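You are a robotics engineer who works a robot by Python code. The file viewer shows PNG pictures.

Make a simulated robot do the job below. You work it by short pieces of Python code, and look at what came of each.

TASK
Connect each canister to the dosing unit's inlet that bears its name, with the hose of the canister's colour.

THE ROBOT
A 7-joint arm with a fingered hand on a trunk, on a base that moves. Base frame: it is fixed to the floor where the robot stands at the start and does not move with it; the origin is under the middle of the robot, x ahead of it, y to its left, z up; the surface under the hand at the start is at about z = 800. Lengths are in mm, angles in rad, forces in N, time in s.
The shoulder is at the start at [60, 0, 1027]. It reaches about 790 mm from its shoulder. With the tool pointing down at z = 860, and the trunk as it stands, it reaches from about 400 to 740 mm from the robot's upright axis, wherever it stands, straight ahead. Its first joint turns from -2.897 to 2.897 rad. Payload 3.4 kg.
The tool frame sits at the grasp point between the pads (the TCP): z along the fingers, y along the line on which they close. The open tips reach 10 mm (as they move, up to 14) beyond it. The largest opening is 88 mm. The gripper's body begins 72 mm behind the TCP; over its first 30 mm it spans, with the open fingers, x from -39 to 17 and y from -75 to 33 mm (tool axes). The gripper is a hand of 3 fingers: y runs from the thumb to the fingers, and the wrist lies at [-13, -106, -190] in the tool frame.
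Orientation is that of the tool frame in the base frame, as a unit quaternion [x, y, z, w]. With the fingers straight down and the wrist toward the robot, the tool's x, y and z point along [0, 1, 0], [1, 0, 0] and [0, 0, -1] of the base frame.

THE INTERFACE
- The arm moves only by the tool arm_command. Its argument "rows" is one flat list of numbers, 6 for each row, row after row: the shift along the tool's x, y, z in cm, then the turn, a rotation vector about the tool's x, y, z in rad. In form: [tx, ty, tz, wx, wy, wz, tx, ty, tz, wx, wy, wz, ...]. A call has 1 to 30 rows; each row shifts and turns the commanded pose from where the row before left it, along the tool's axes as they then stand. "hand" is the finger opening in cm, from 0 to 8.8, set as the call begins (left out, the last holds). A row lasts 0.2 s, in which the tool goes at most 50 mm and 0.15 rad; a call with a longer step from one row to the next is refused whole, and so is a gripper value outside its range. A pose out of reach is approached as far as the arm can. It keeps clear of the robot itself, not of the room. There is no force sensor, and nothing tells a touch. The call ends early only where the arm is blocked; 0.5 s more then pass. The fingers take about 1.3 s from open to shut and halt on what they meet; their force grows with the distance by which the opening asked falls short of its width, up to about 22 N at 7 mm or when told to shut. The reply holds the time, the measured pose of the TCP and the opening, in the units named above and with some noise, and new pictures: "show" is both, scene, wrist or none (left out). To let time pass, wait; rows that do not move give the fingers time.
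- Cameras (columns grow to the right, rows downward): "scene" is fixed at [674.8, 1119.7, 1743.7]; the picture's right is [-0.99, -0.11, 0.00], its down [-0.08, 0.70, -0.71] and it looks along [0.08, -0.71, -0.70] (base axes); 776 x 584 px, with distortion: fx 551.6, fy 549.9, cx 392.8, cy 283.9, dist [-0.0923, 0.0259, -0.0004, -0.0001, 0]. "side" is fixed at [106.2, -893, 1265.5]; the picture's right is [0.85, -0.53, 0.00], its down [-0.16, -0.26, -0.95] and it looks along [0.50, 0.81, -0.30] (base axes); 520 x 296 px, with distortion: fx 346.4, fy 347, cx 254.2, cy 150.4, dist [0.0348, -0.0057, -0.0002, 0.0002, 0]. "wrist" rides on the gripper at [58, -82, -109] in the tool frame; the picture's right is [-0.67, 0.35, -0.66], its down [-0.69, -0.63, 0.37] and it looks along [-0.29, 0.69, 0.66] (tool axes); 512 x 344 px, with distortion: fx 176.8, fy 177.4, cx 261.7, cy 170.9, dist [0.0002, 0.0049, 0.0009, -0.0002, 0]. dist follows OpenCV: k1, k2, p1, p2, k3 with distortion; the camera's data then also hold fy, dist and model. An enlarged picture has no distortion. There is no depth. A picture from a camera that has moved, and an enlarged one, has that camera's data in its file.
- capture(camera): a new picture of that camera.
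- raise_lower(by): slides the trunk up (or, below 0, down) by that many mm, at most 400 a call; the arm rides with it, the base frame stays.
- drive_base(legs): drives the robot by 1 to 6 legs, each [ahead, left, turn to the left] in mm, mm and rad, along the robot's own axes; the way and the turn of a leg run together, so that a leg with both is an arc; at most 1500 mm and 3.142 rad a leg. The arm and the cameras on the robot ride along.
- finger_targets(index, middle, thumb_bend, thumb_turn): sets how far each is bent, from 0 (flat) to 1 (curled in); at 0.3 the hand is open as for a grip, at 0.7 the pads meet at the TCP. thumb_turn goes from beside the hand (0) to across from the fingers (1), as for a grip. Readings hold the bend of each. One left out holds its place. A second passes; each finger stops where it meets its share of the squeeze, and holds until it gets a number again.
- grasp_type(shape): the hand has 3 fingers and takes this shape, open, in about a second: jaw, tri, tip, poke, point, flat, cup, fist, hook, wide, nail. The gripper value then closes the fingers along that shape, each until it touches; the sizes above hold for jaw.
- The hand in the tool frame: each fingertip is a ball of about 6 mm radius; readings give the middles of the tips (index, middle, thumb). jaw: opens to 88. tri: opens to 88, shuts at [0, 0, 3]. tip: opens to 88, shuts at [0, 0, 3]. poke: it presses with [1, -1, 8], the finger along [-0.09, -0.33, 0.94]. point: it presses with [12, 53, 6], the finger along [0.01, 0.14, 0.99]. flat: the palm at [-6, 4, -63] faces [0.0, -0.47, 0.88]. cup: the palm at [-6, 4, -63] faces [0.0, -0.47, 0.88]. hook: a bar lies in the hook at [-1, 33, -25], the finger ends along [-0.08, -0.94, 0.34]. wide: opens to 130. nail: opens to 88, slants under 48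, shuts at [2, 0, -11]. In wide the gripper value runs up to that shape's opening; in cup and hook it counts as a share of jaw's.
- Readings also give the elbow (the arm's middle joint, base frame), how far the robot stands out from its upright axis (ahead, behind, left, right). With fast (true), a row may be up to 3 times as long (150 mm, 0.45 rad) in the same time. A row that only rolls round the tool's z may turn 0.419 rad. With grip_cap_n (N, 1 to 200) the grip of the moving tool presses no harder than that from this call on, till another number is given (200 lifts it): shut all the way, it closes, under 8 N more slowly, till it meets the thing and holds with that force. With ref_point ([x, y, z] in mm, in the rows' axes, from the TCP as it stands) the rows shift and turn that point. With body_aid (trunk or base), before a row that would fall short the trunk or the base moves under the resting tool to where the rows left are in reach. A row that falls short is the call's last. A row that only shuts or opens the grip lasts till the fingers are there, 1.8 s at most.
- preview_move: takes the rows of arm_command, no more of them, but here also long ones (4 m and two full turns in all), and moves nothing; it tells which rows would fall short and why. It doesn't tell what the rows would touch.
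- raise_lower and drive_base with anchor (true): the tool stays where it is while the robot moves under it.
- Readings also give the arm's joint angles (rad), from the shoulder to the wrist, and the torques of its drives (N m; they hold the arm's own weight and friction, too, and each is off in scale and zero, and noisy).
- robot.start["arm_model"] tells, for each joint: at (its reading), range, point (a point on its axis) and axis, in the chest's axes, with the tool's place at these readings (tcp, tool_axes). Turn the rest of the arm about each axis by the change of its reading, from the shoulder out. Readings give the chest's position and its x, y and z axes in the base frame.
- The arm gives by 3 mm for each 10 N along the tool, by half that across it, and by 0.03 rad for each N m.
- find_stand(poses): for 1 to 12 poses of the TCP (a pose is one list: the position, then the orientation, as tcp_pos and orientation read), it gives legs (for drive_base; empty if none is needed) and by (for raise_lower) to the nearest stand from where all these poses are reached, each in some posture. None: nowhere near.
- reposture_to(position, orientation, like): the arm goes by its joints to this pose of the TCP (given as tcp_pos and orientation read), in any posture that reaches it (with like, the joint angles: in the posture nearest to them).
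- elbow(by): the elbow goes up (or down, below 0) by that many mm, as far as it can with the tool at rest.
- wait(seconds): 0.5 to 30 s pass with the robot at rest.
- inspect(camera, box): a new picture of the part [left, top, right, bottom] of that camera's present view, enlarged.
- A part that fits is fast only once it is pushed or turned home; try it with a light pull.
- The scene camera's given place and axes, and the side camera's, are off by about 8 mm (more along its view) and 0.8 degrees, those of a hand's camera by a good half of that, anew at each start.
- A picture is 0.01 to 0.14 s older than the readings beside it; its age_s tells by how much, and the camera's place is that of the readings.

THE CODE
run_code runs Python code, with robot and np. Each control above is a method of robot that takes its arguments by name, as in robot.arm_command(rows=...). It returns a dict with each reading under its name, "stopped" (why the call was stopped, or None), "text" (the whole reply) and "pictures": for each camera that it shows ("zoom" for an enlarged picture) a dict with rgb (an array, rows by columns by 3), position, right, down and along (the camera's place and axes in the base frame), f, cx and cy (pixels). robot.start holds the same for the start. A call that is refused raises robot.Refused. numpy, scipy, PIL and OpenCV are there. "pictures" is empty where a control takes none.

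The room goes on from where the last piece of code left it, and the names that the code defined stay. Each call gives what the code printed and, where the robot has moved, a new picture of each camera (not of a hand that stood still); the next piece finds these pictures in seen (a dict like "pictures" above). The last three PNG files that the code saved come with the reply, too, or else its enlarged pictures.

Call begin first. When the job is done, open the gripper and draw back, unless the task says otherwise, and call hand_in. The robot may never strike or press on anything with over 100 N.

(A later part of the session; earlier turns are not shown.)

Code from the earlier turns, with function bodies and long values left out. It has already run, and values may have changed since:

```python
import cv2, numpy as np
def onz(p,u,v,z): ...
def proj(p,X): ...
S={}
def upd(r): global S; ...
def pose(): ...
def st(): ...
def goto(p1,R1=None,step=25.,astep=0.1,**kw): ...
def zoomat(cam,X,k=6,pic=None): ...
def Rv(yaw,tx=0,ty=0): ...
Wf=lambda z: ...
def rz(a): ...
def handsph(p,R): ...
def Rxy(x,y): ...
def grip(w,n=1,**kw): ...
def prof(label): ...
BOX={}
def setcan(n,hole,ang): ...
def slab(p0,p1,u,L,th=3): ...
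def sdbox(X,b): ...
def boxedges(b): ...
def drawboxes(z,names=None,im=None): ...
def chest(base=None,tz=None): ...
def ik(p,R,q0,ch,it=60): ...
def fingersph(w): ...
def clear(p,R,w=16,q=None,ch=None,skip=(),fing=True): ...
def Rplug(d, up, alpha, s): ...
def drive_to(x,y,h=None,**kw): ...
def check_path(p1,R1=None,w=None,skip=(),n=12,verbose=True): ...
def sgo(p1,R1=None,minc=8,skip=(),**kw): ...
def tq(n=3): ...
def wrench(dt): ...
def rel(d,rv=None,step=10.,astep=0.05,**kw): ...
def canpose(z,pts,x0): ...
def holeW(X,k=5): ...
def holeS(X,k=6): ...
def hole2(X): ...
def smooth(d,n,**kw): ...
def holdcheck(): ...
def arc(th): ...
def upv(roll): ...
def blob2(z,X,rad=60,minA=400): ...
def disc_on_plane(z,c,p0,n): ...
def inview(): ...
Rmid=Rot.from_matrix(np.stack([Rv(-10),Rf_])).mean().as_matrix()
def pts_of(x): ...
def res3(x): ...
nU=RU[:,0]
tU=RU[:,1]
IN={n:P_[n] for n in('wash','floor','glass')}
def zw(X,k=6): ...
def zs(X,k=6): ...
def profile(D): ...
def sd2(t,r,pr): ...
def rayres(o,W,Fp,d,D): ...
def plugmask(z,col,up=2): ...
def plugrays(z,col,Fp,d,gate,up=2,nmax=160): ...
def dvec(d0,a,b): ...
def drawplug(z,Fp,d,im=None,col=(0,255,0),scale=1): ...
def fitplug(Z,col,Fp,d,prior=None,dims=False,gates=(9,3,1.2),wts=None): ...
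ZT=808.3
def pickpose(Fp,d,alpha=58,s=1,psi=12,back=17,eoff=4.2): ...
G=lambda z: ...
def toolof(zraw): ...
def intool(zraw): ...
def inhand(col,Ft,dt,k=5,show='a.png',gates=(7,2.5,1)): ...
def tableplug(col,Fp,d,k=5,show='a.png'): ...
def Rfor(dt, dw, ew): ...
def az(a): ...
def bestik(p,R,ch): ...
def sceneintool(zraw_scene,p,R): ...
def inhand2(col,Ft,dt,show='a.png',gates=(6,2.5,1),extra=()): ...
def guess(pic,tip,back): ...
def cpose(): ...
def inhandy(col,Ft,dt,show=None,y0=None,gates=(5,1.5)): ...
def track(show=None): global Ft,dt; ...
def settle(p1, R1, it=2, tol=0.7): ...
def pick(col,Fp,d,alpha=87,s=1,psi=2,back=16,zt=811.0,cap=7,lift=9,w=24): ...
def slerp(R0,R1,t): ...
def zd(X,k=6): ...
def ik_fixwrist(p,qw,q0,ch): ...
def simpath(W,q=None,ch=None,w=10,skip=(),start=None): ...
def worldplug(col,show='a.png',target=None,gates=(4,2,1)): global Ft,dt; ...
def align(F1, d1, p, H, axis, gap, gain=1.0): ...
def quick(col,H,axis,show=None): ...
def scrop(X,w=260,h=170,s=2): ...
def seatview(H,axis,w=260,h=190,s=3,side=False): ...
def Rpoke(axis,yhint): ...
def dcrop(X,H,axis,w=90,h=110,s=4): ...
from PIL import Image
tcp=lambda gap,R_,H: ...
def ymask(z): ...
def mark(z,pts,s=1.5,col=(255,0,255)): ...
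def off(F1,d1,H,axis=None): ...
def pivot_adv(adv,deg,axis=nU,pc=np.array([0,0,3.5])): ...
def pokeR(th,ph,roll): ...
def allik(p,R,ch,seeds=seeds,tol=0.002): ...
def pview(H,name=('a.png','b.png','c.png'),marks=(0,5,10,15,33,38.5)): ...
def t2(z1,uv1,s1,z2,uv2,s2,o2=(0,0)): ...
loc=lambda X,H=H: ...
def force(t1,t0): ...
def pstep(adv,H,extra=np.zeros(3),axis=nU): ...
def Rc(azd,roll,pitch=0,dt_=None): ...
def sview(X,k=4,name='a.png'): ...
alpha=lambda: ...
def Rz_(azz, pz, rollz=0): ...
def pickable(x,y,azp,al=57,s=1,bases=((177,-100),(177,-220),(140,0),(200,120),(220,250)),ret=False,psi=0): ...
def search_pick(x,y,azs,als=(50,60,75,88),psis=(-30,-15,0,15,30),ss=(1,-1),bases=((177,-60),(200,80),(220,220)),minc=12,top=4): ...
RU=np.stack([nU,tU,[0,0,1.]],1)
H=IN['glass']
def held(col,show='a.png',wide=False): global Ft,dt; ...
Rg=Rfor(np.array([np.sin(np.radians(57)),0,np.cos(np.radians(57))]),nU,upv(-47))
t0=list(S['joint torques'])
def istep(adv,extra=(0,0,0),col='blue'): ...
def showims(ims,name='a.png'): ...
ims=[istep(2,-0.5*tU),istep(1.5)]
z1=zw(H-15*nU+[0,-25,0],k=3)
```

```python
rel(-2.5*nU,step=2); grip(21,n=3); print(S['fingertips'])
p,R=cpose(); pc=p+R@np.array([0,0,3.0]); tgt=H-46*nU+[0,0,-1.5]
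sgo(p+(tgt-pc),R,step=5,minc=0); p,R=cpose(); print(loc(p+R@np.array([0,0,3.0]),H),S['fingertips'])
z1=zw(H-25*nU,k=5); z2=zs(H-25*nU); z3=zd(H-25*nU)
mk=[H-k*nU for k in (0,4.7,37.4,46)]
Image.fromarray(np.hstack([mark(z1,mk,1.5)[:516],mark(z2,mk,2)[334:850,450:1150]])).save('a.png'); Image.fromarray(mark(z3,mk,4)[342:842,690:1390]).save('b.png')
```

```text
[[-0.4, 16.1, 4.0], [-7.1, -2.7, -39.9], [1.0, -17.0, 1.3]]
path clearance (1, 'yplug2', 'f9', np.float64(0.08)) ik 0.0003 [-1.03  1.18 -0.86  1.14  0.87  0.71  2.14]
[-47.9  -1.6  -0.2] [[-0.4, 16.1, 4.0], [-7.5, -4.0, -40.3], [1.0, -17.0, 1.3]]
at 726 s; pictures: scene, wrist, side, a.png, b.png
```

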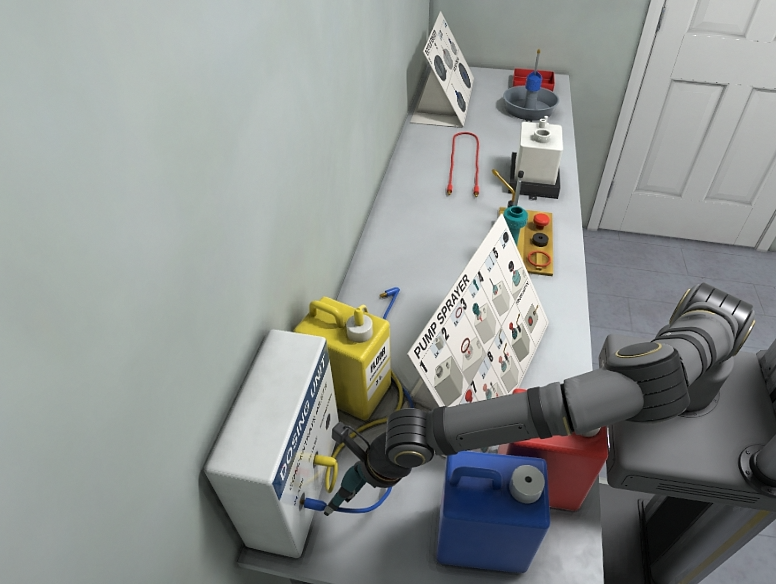

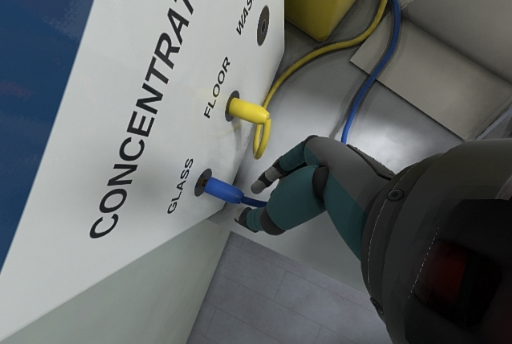

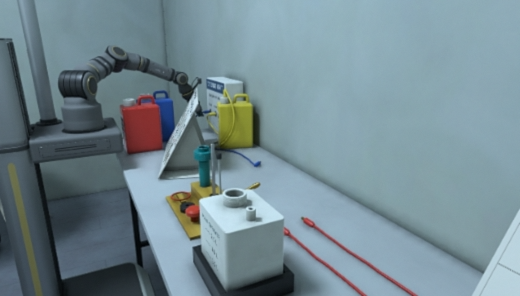

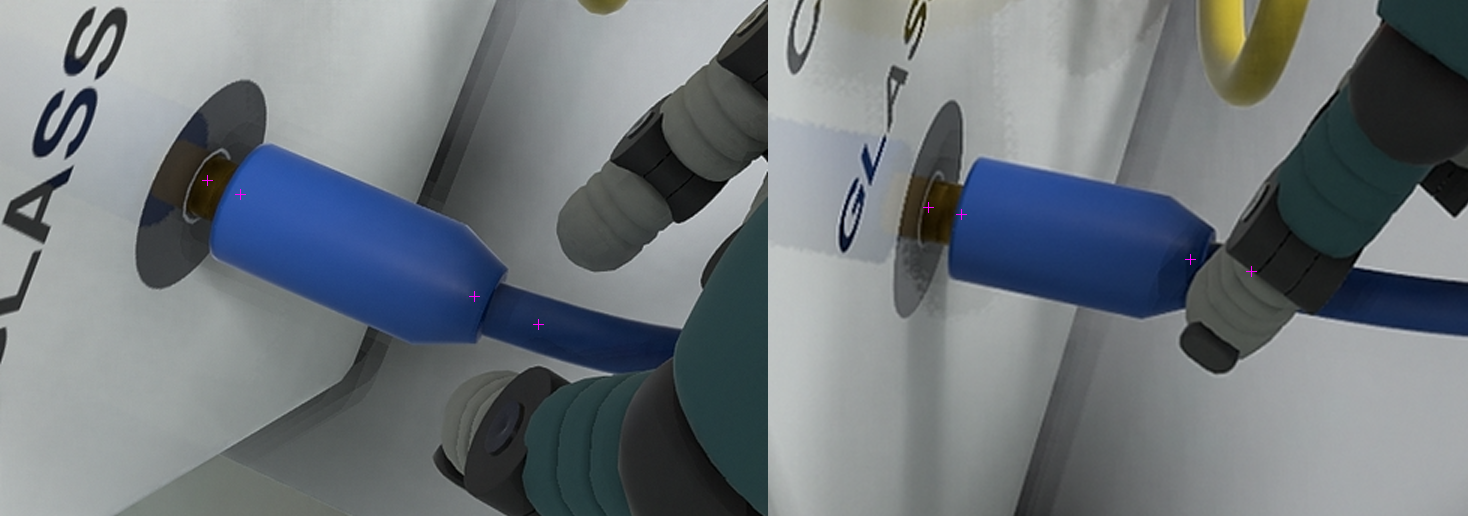

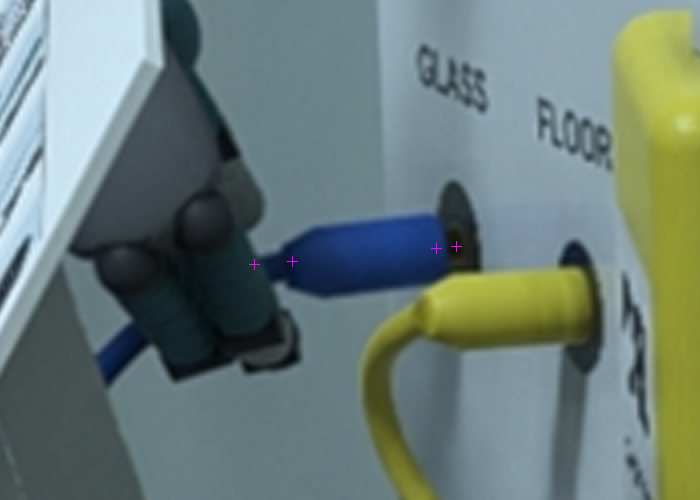

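```python
B,rr=t2(z1,(491,307),1.5,z2,(437,266),2,(450,334)); print(loc(B,H),rr)
Hh,rr=t2(z1,(538,329),1.5,z2,(483,277),2,(450,334)); print(loc(Hh,H),rr)
p,R=cpose(); tgt=H-46*nU+0.5*tU+[0,0,-1.0]; rel(tgt-(p+R@np.array([0.3,-0.5,2.8])),step=2)
grip(0,grip_cap_n=10); grip(0,n=4)
t0=list(S['joint torques'])
ims=[istep(0),istep(2),istep(2),istep(2)]; showims(ims)
```

```text
[-39.7   0.4  -0.1] [0.07844035592592856, 0.07844035592596875]
[-46.2   0.6  -0.2] [0.0010153963037712445, 0.001015396303812729]
pinch [-45.3   2.1   0. ] w 0.0 [0.9, 4.0, 3.6] [0.0, -10.2, 2.8] force [ 1.9  1.7 -2. ]
pinch [-46.8   2.7  -0.6] w 0.0 [5.3, 3.7, 4.2] [1.6, -8.5, 3.3] force [ 8.   0.2 -1. ]
pinch [-44.4   2.7  -1.9] w 0.0 [0.9, 5.1, 3.9] [-1.0, -9.3, 2.4] force [10.8  3.  -2.8]
pinch [-44.2   4.5  -0.3] w 0.0 [1.0, 3.6, 4.5] [-1.0, -9.3, 2.4] force [14.4  3.  -3. ]
at 733 s; pictures: scene, wrist, side, a.png
```

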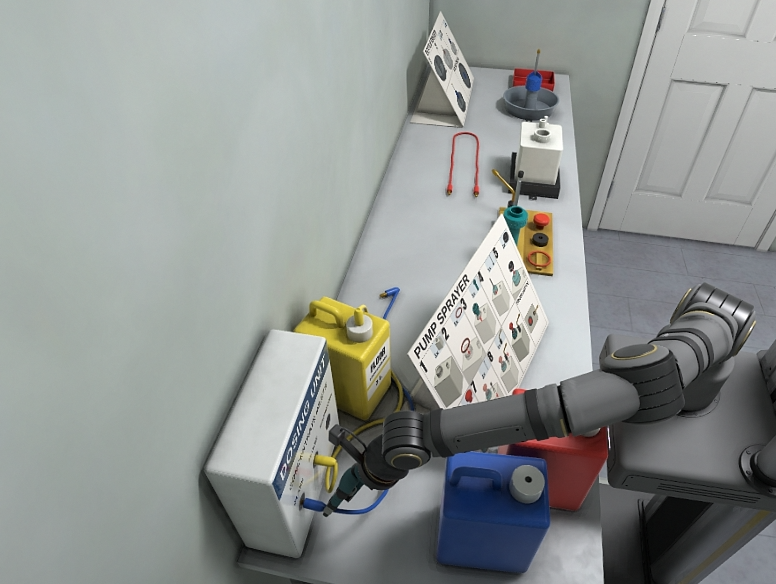

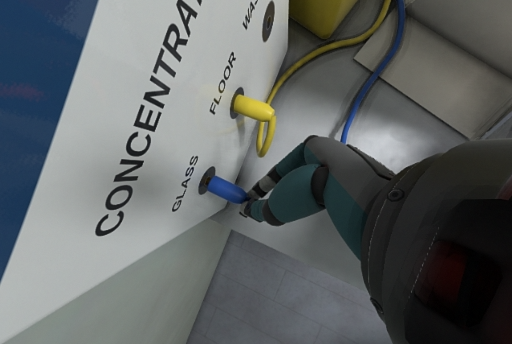

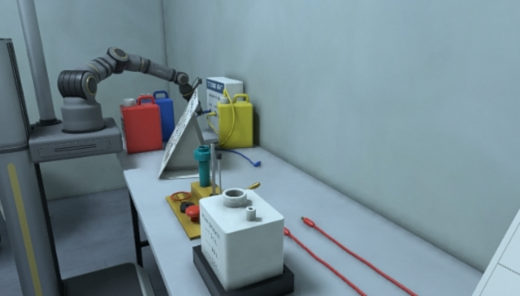

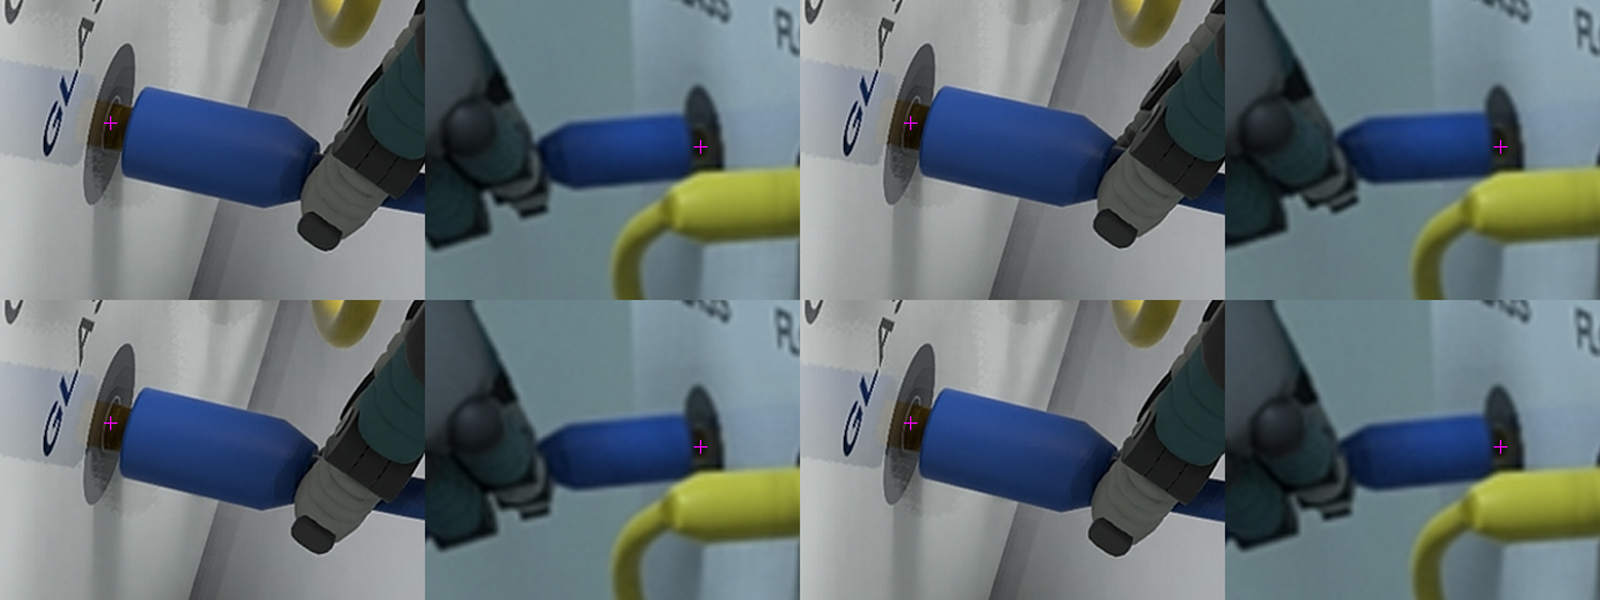

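```python
def astep(adv,gain=0.35):
    f,_=force(S['joint torques'],t0); ex=-np.clip(gain*(f@tU),-1.2,1.2)*tU+[0,0,-np.clip(gain*f[2],-1.2,1.2)]
    return istep(adv,ex)
ims=[astep(0.5),astep(2),astep(2),astep(2)]; showims(ims)
```

```text
pinch [-42.3   2.9  -0.5] w 0.0 [1.0, 3.6, 4.5] [-1.0, -9.3, 2.4] force [13.1  0.9 -1.3]
pinch [-39.1   0.9  -2.3] w 0.0 [1.0, 3.6, 4.5] [-1.1, -9.0, 3.1] force [12.9  1.7 -2.1]
pinch [-39.1   0.2   0.9] w 0.0 [1.0, 3.6, 4.5] [-1.1, -9.0, 3.1] force [14.   1.7 -2.1]
pinch [-37.    0.8   0.5] w 0.0 [1.8, 4.5, 4.7] [-1.1, -9.0, 3.1] force [20.9  2.9 -2.7]
at 736 s; pictures: scene, wrist, side, a.png
```

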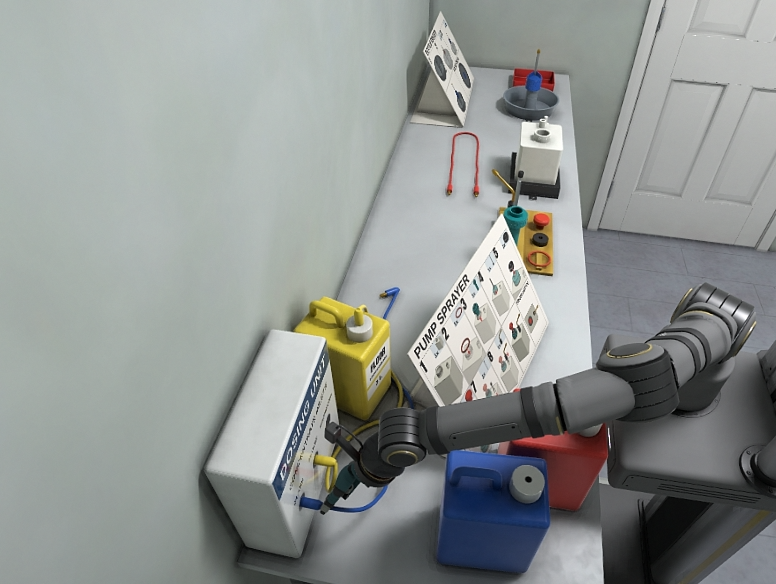

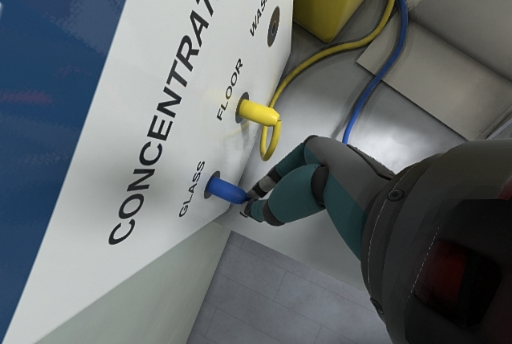

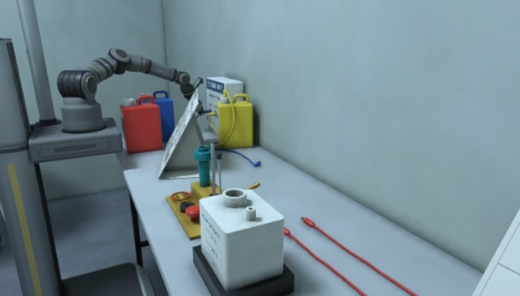

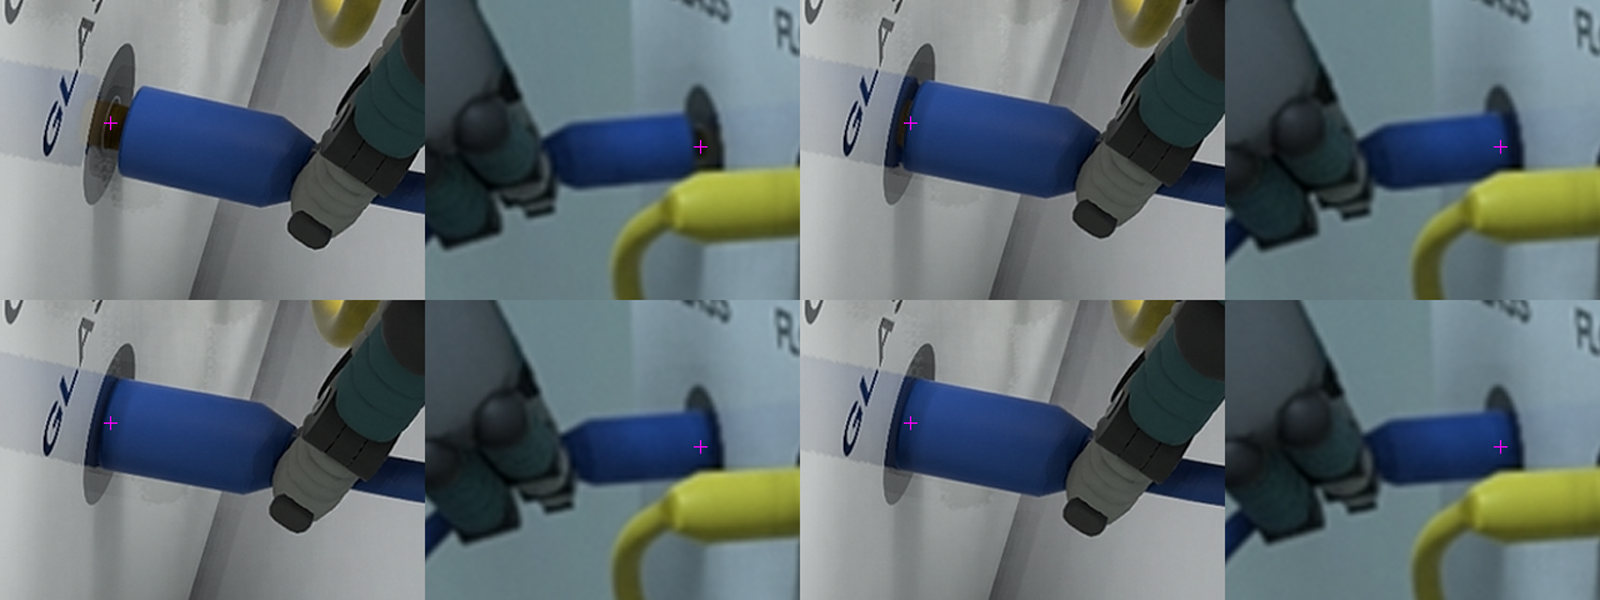

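```python
ims=[astep(1.5)]
rel(-6*nU,step=2.5)
for i in range(5):
    im=istep(-1.5); f,_=force(S['joint torques'],t0)
    if f@nU<-5: break
ims.append(im); showims(ims)
grip(22,n=3); p,R=pose(); rel(-28*R[:,2]+[0,0,10],step=8)
z2=zs(H-25*nU); Image.fromarray(mark(z2,[H],2)[334:834,450:1150]).save('b.png')
```

```text
pinch [-37.3   0.5   0.4] w 0.0 [1.8, 4.5, 4.7] [-1.1, -9.0, 3.1] force [24.3  2.7 -1.3]
pinch [-37.3   0.2   1.3] w 0.0 [1.8, 4.5, 4.7] [-1.1, -9.0, 3.1] force [4.8 0.3 0.1]
pinch [-40.8  -1.3   2.3] w 0.0 [1.9, 4.8, 4.2] [-1.1, -9.0, 3.1] force [ 2.  -0.4  0.9]
pinch [-40.9  -1.9   2.2] w 0.0 [0.9, 5.2, 3.2] [-1.1, -9.0, 3.1] force [-4.  -0.2  0.4]
pinch [-41.1  -0.9   0.7] w 0.0 [0.9, 5.2, 3.2] [-1.1, -9.0, 3.1] force [-10.3  -1.8   1.8]
at 744 s; pictures: scene, wrist, side, a.png, b.png
```

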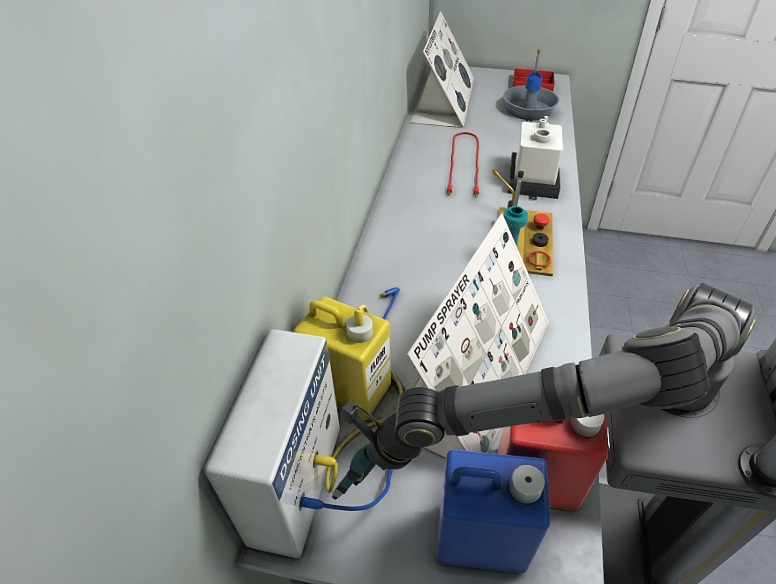

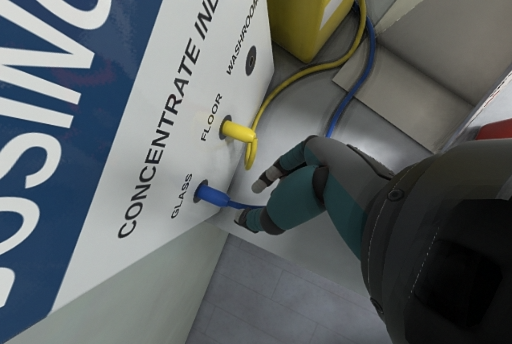

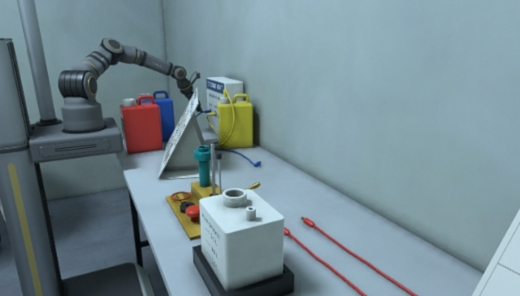

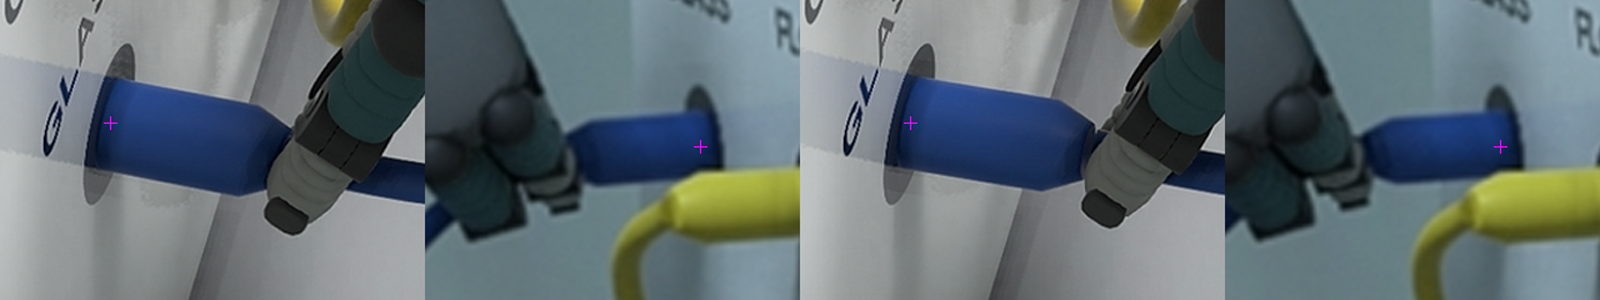

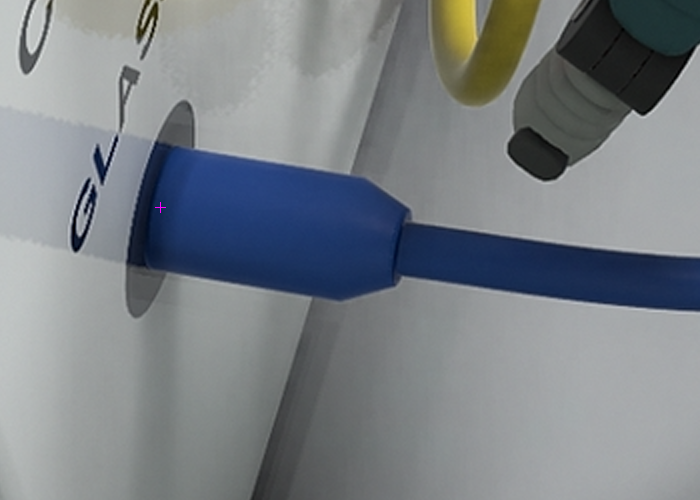

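```python
BOX['bplug2']=(IN['glass']-18*nU,RU,np.array([18,9,9.]))
sgo(np.array([780,740,1030.]),Rg,step=15); sgo(np.array([765,690,1130.]),Rmid,step=20,astep=0.08); st()
z2=zs(np.array([795,190,808.])); Image.fromarray(z2['rgb']).resize((1164,876),Image.LANCZOS).save('a.png')
```

```text
path clearance (28, 'bplug2', 'f0', np.float64(0.08)) ik 0.0005 [-1.21  0.85 -1.04  1.41  0.78  0.84  2.06]
path clearance (71, 'unit', 'f0', np.float64(0.08)) ik 0.0 [-1.17  0.68 -1.08  1.25  0.34  1.04  1.26]
t 749.0 p [ 764.2  690.6 1129. ] x [0.787 0.504 0.355] y [ 0.592 -0.78  -0.204] z [ 0.174  0.371 -0.912] w 22.5 
  q [-1.173, 0.696, -1.089, 1.234, 0.351, 1.047, 1.246] base [180.7, 509.8, -0.09] trunk [-585.0, 5.0] elbow [349.9, 649.4, 1301.6]
at 749 s; pictures: scene, wrist, side, a.png
```

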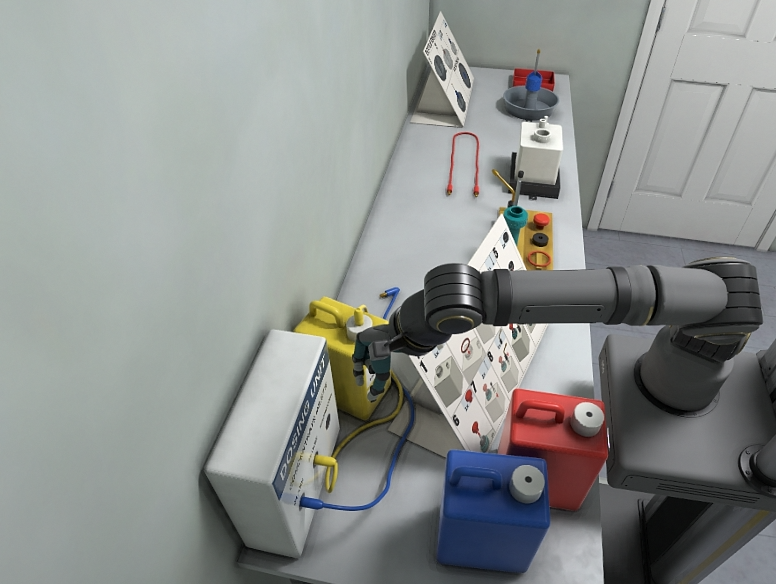

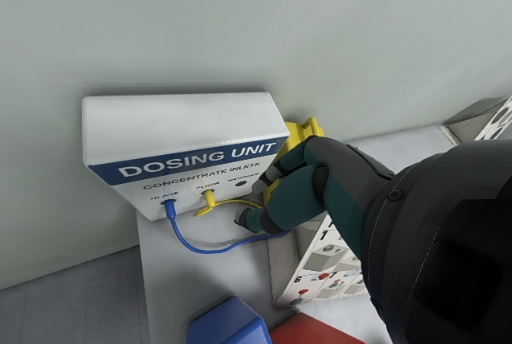

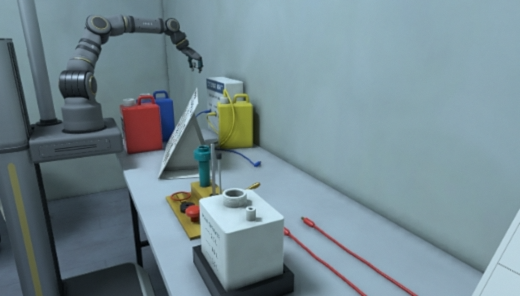

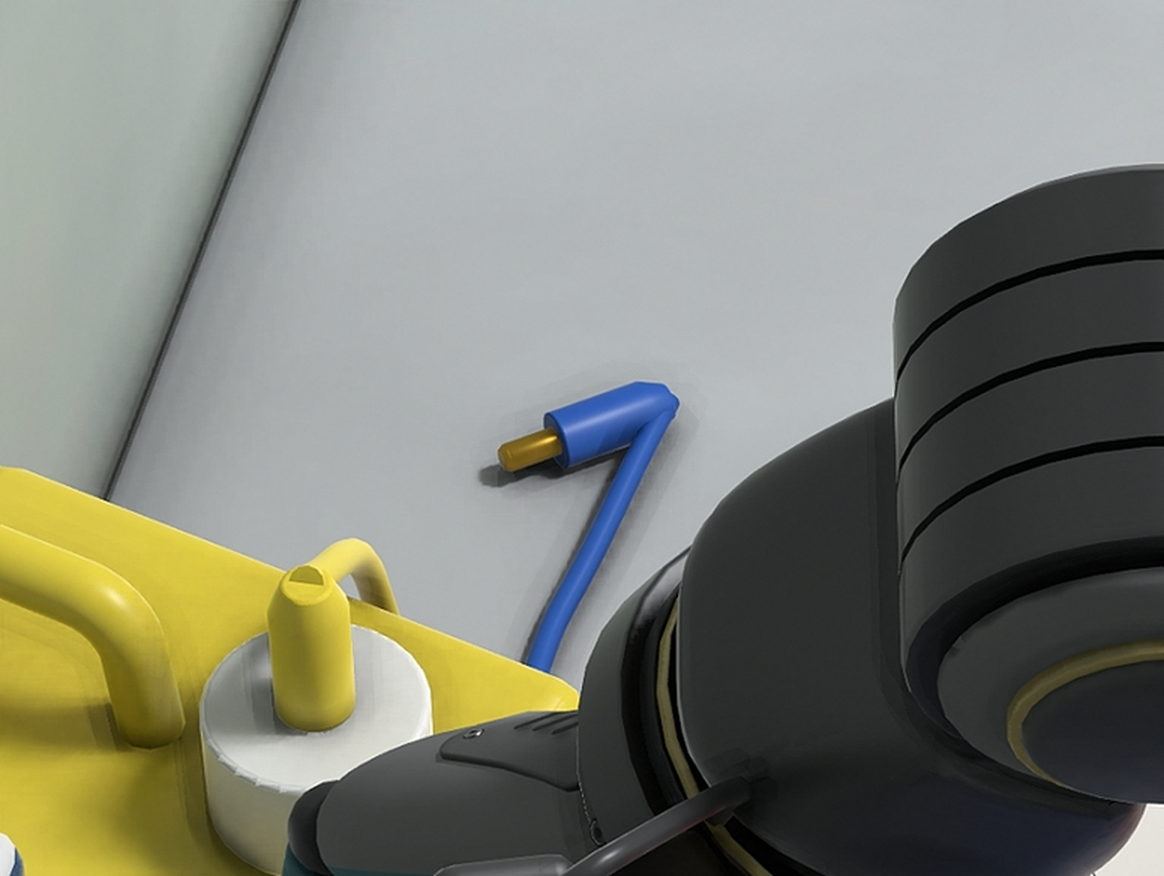

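```python
FB,dB=guess(z2,(502/1.5,458/1.5),(675/1.5,400/1.5))
FB,dB,i1=fitplug([z2],'blue',FB,dB,prior=lambda F_,d_:[(F_[2]-ZT)*20,d_[2]*300]); azB=np.degrees(np.arctan2(dB[1],dB[0])); print(FB,dB,azB,i1)
h1=onz(z2,600/1.5,535/1.5,804); h0=FB-32.7*dB; print('hose az',np.degrees(np.arctan2(*(h1-h0)[[1,0]])),h1)
for s_ in (1,-1):
    o=search_pick(FB[0],FB[1],(round(azB),),ss=(s_,),als=(55,65,75,88),psis=(-20,-10,0,10,20),bases=((177,-100),(177,-200),(140,0),(200,80),(220,220)))
    print('s',s_,len(o))
    for o_ in o[:8]: print('  ',o_)
```

```text
[801.292 192.393 808.3  ] [ 0.84   0.542 -0.   ] 32.81434627171199 {'n': [111], 'med': [0.12]}
hose az 75.61424875497812 [786.103 222.602 804.   ]
s 1 5
   (45, 33, 1, 88, -20, (220, 220), array([-0.08,  0.98, -0.02,  1.41, -0.38,  0.59,  1.29]), (45, 'sign', 'fore0.5'))
   (37, 33, 1, 75, -20, (220, 220), array([-0.05,  0.9 , -0.05,  1.61, -0.28,  0.29,  1.32]), (37, 'sign', 'fore0.6'))
   (27, 33, 1, 88, -10, (220, 220), array([-0.32,  0.96, -0.25,  1.52, -0.45,  0.47,  1.5 ]), (27, 'sign', 'fore0.5'))
   (24, 33, 1, 55, -20, (177, -200), array([-0.96,  1.62, -0.75,  0.42,  0.3 ,  0.77,  2.15]), (24, 'pump', 'fore0.5'))
   (22, 33, 1, 65, -20, (220, 220), array([-0.04,  0.87, -0.08,  1.73,  0.23,  0.06,  0.9 ]), (22, 'sign', 'fore0.6'))
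s -1 13
   (101, 33, -1, 55, -10, (200, 80), array([ 0.2 ,  1.17,  0.42,  1.27,  0.51,  0.75, -2.91]), (101, 'sign', 'fore0.3'))
   (100, 33, -1, 55, -20, (200, 80), array([ 0.36,  1.2 ,  0.71,  1.4 , -0.12,  0.52, -2.53]), (100, 'rods', 'fore0.3'))
   (89, 33, -1, 65, -10, (200, 80), array([ 0.18,  1.24,  0.51,  1.12,  0.18,  0.86, -2.53]), (89, 'wall', 'h5'))
   (88, 33, -1, 65, -20, (200, 80), array([ 0.21,  1.18,  0.61,  1.27, -0.13,  0.68, -2.33]), (88, 'sign', 'fore0.5'))
   (87, 33, -1, 55, 0, (200, 80), array([ 0.23,  1.28,  0.43,  1.11,  0.56,  0.95, -2.89]), (87, 'rods', 'fore0.3'))
   (69, 33, -1, 65, 0, (200, 80), array([ 0.09,  1.31,  0.29,  0.93,  0.53,  1.1 , -2.67]), (69, 'wall', 'h5'))
   (67, 33, -1, 75, -20, (200, 80), array([ 0.07,  1.22,  0.51,  1.07, -0.13,  0.88, -2.17]), (67, 'sign', 'fore0.3'))
   (65, 33, -1, 75, -10, (200, 80), array([ 0.13,  1.35,  0.6 ,  0.89, -0.08,  1.06, -2.25]), (65, 'wall', 'h5'))
at 749 s; pictures: none, as the robot has not moved
```

```python
sgo(np.array([745,660,1150.]),Rv(-30),step=20,astep=0.08)
upd(robot.elbow(by=40)); st()
drive_to(195,80,-0.088); st()
pp,Rp=pickpose(FB,dB,alpha=63,s=-1,psi=0,eoff=2.5,back=-6)
Wp=[(np.array([770,200,1130.]),Rv(30)),(np.array([790,180,1060.]),Rv(90)),(pp+[0,-10,130],Rp),(pp+[0,0,25],Rp),(pp,Rp)]
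q=simpath(Wp,w=22)
```

```text
path clearance (91, 'unit', 'f0', np.float64(0.08)) ik 0.0003 [-1.21  0.64 -1.08  1.24  0.12  1.07  0.77]
t 752.0 p [ 745.8  663.4 1150.9] x [0.504 0.864 0.006] y [ 0.864 -0.504  0.001] z [ 0.004  0.005 -1.   ] w 22.5 
  q [-1.049, 0.529, -0.77, 1.223, -0.134, 1.079, 0.915] base [180.7, 509.8, -0.09] trunk [-585.0, 5.0] elbow [346.2, 613.6, 1325.2]
base [195.9, 83.6, -0.083] tcp [759.4, 240.1, 1152.0]
t 754.7 p [ 759.4  240.1 1152. ] x [0.498 0.867 0.006] y [ 0.867 -0.498  0.001] z [ 0.004  0.005 -1.   ] w 22.5 
  q [-1.049, 0.529, -0.768, 1.225, -0.134, 1.079, 0.913] base [195.9, 83.6, -0.083] trunk [-585.0, 5.0] elbow [364.2, 193.7, 1324.6]
[ 770.  200. 1130.] [-0.45  0.36 -0.32  1.41  0.49  0.83 -0.65] elbow [ 374.  116. 1344.] (99, 'wall', 'f7') 0.0
[ 790.  180. 1060.] [-0.09  0.98 -0.05  0.63  0.69  1.55 -1.62] elbow [ 491.   81. 1229.] (56, 'wall', 'h5') 0.0
[806. 186. 941.] [ 0.01  1.08  0.1   0.89  0.71  1.32 -2.58] elbow [ 501.   62. 1204.] (56, 'wall', 'h5') 0.001
[806. 196. 836.] [-0.01  1.33  0.11  0.78  0.72  1.21 -2.68] elbow [ 516.   66. 1140.] (25, 'table', 'f0') 0.0
[806. 196. 811.] [-0.01  1.42  0.11  0.7   0.72  1.2  -2.69] elbow [ 518.   67. 1118.] (0, 'table', 'f0') 0.0
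at 755 s; pictures: scene, wrist, side
```

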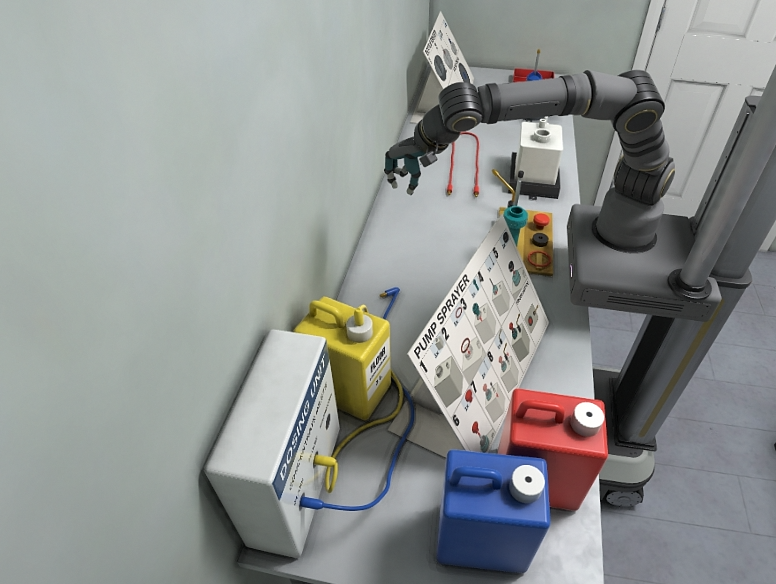

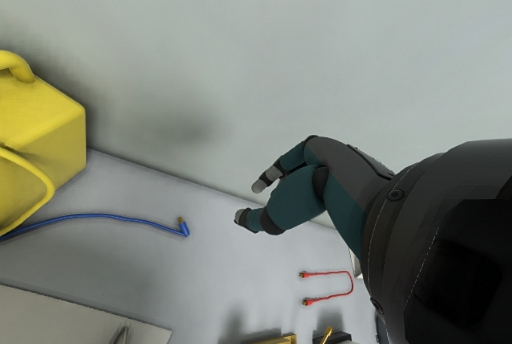

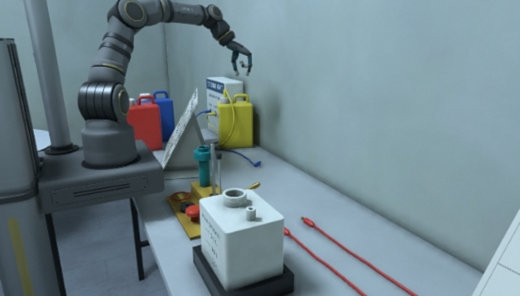

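```python
sgo(np.array([755,200,1130.]),Rv(30),step=20,astep=0.1)
sgo(pp+[-30,-10,170],Rp,step=20,astep=0.1); st()
sgo(pp-35*dB+[0,0,40],Rp,step=20)
z1=zw(FB-8*dB,k=5); z2=zs(FB-8*dB)
F1,d1,i1=fitplug([z1,z2],'blue',FB,dB,prior=lambda F_,d_:[(F_[2]-ZT)*20,d_[2]*300]); print(F1,d1,i1)
Image.fromarray(np.hstack([drawplug(z1,F1,d1,scale=1.5)[:516],drawplug(z2,F1,d1,scale=2)[326:842,426:1126]])).save('a.png'); st()
```

```text
path clearance (112, 'wall', 'f7', np.float64(0.67)) ik 0.0001 [-0.5   0.3  -0.35  1.5   0.49  0.81 -0.66]
path clearance (86, 'wall', 'h5', np.float64(1.0)) ik 0.0001 [-0.01  0.86  0.04  1.15  0.78  1.31 -2.63]
t 761.6 p [775.7 183.2 979.2] x [-0.75  -0.482 -0.454] y [-0.541  0.841  0.   ] z [ 0.382  0.246 -0.891] w 22.5 
  q [-0.007, 0.862, 0.047, 1.15, 0.777, 1.302, -2.632] base [195.9, 83.8, -0.083] trunk [-585.0, 5.0] elbow [472.4, 64.6, 1257.5]
path clearance (40, 'table', 'f0', np.float64(1.0)) ik 0.0005 [ 0.01  1.14  0.06  1.1   0.8   1.16 -2.81]
[801.226 192.117 808.281] [0.843 0.537 0.001] {'n': [168, 116], 'med': [0.15, 0.22]}
t 763.5 p [777.1 177.1 852.8] x [-0.75  -0.48  -0.456] y [-0.539  0.842  0.   ] z [ 0.384  0.246 -0.89 ] w 22.5 
  q [0.003, 1.14, 0.045, 1.093, 0.82, 1.161, -2.81] base [195.9, 83.8, -0.083] trunk [-585.0, 5.0] elbow [502.5, 61.2, 1191.0]
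at 764 s; pictures: scene, wrist, side, a.png
```

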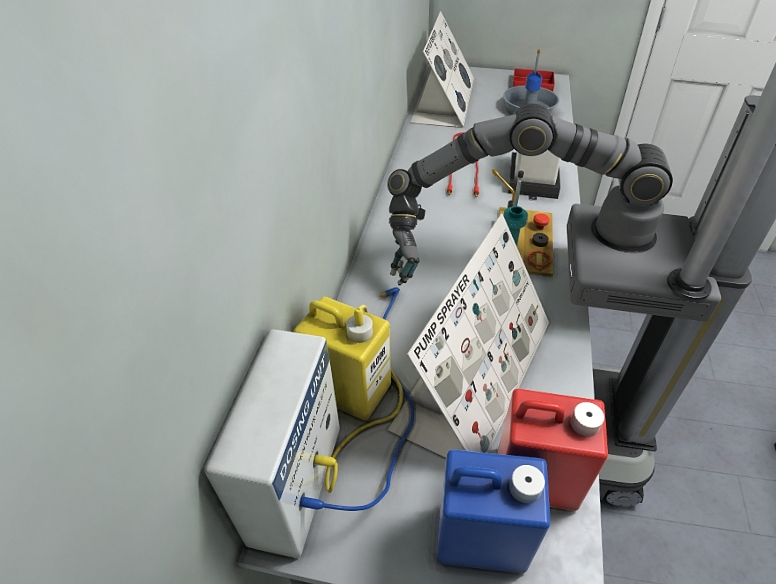

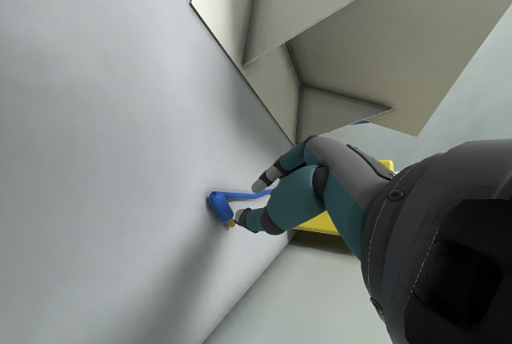

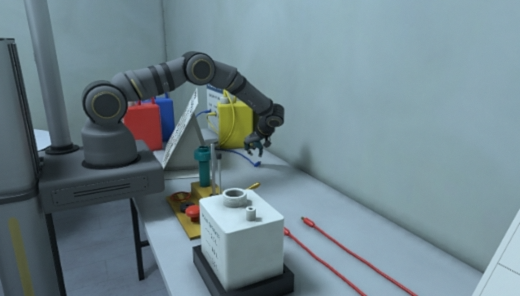

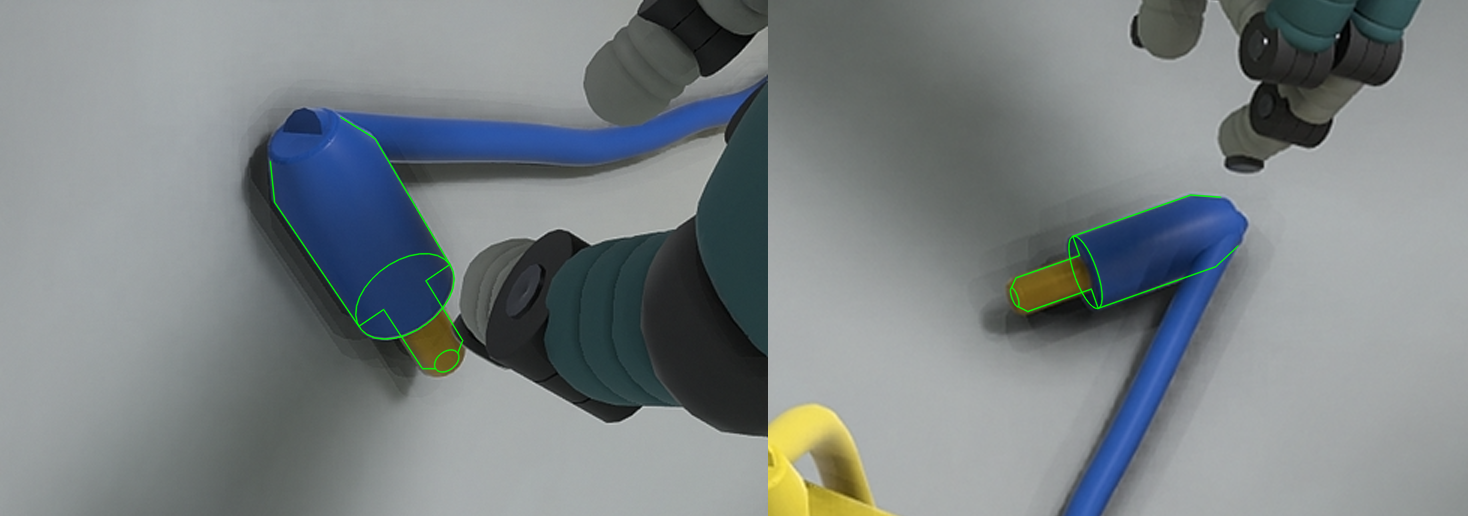

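```python
FB,dB=F1,d1; grip(20,n=2)
pp,Rp=pickpose(FB,dB,alpha=63,s=-1,psi=0,eoff=0,back=0); pp[2]=811.5   # ball centres ~1.6 mm ahead of the face
sgo(pp+[0,0,22],Rp,step=12,minc=5); settle(pp+[0,0,20],Rp); goto(pp,Rp,step=4)
J=FB-32.7*dB
for k in (1,2,3):
    Rr=rz(-12*k); goto(J+Rr@(pp-J-2*k*dB),Rr@Rp,step=3,astep=0.05)
dB=Rr@dB; FB=J+32.7*dB
z1=zw(FB-8*dB,k=5); z2=zs(FB-8*dB)
F1,d1,i1=fitplug([z1,z2],'blue',FB,dB,prior=lambda F_,d_:[(F_[2]-ZT)*20,d_[2]*300]); print(FB,dB,F1,d1,i1)
Image.fromarray(np.hstack([drawplug(z1,F1,d1,scale=1.5)[:516],drawplug(z2,F1,d1,scale=2)[326:842,426:1126]])).save('a.png'); st()
```

```text
path clearance (22, 'table', 'f0', np.float64(1.0)) ik 0.0003 [-0.04  1.3   0.04  0.85  0.81  1.2  -2.73]
[806.29  172.552 808.281] [ 0.998 -0.061  0.001] [807.791 175.683 808.29 ] [ 0.997  0.082 -0.   ] {'n': [134, 42], 'med': [0.12, 0.22]}
t 772.5 p [800.8 172.9 811.6] x [-0.889  0.057 -0.455] y [0.063 0.998 0.003] z [ 0.454 -0.026 -0.89 ] w 20.5 
  q [0.052, 1.073, 0.166, 1.407, 1.182, 0.564, -2.761] base [195.9, 83.8, -0.083] trunk [-585.0, 5.0] elbow [502.6, 53.1, 1206.2]
at 773 s; pictures: scene, wrist, side, a.png
```

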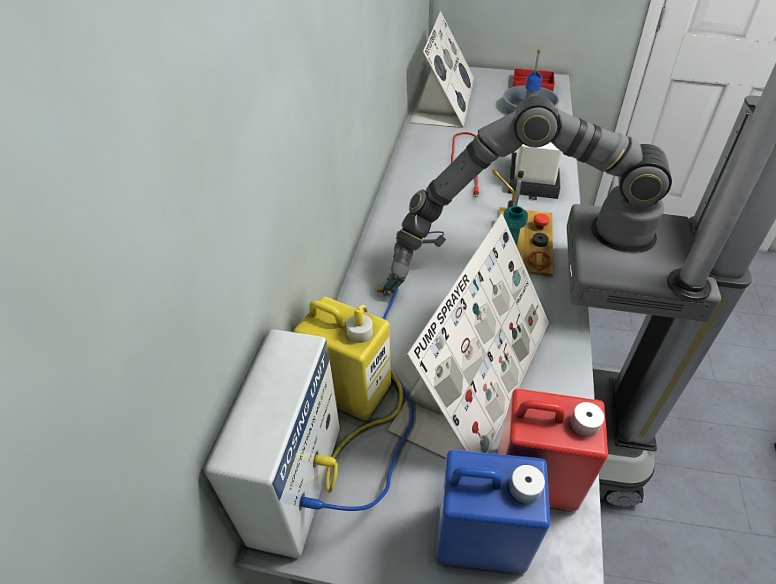

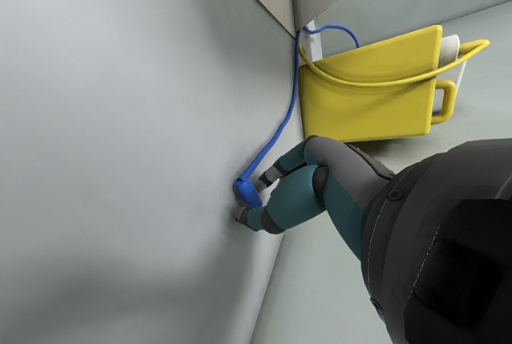

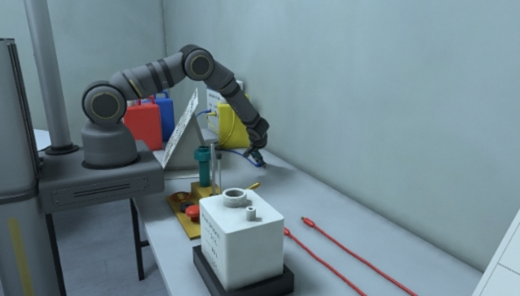

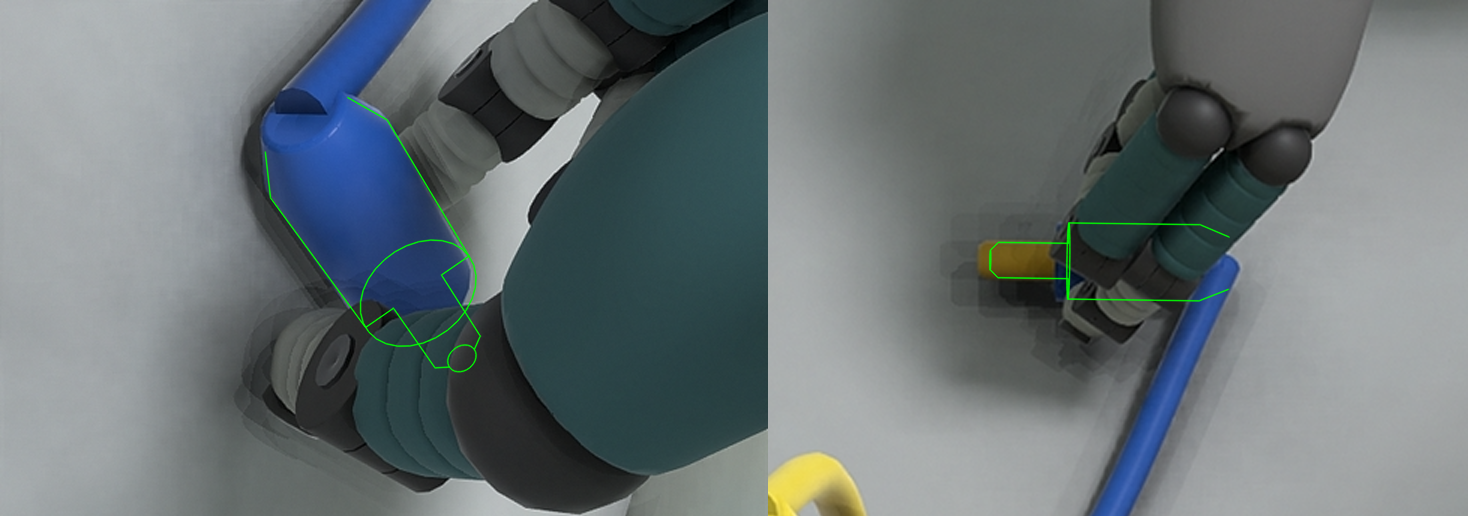

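```python
FB=np.array([809.5,175.6,ZT]); dB=az(4.5)
Ft,dt=pick('blue',FB,dB,alpha=63,s=-1,psi=0,back=15,zt=811.2,cap=7,lift=9,w=21)
def held2(col,show='a.png',gates=(6,3,1.2)):
    global Ft,dt
    if S['width']<4: raise RuntimeError('plug lost')
    pic=robot.capture(camera='wrist')['pictures']['wrist']; p,R=toolof(pic); Fw,dw=p+R@Ft,R@dt
    Z=[Wf(zoomat('wrist',Fw-14*dw,k=5,pic=Wf(pic))),zs(Fw-5*dw)]
    y0=0.5*(S['fingertips'][0][1]+S['fingertips'][2][1])
    def pr(F_,d_):
        f,d=R.T@(F_-p),R.T@d_; return [(f[1]-f[0]*d[1]/d[0]-y0)*2,d[1]*15]
    F1,d1,i1=fitplug(Z,col,Fw,dw,gates=gates,prior=pr); Ft,dt=R.T@(F1-p),R.T@d1
    print('t',S['clock'],'alpha %.1f'%np.degrees(np.arctan2(abs(dt[0]),dt[2])),'face %.1f z0 %.1f'%((Ft-[0,y0,3.5])@dt,Ft[2]-Ft[0]*dt[2]/dt[0]),Ft,dt,'w',S['width'],S['fingertips'][0],S['fingertips'][2],i1)
    if show:
        b=drawplug(Z[1],F1,d1,scale=2); u,v=np.int32(proj(Z[1],F1-5*d1)[0]*2); u=np.clip(u,350,b.shape[1]-350); v=np.clip(v,258,b.shape[0]-258)
        Image.fromarray(np.hstack([drawplug(Z[0],F1,d1,scale=1.5)[:516],b[v-258:v+258,u-350:u+350]])).save(show)
    return F1,d1,p,R
_=held2('blue')
```

```text
at [-0.145  0.993 -0.288]
closed [-0.201  1.393 -0.651] 14.5 [[-0.1, 10.1, 2.5], [-7.7, -3.9, -48.5], [-0.5, -12.5, 2.0]]
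expected [-12.431  -1.346   8.857] [-0.891  0.004  0.454]
lifted 14.5 [[-0.1, 10.1, 2.5], [-7.7, -3.9, -48.5], [-0.5, -12.5, 2.0]]
t 779.0 alpha 61.2 face 12.7 z0 3.9 [-10.897  -0.426   9.944] [-0.876  0.01   0.482] w 14.5 [-0.1, 10.1, 2.5] [-0.5, -12.5, 2.0] {'n': [108, 77], 'med': [0.09, 0.19]}
at 779 s; pictures: scene, wrist, side, a.png
```

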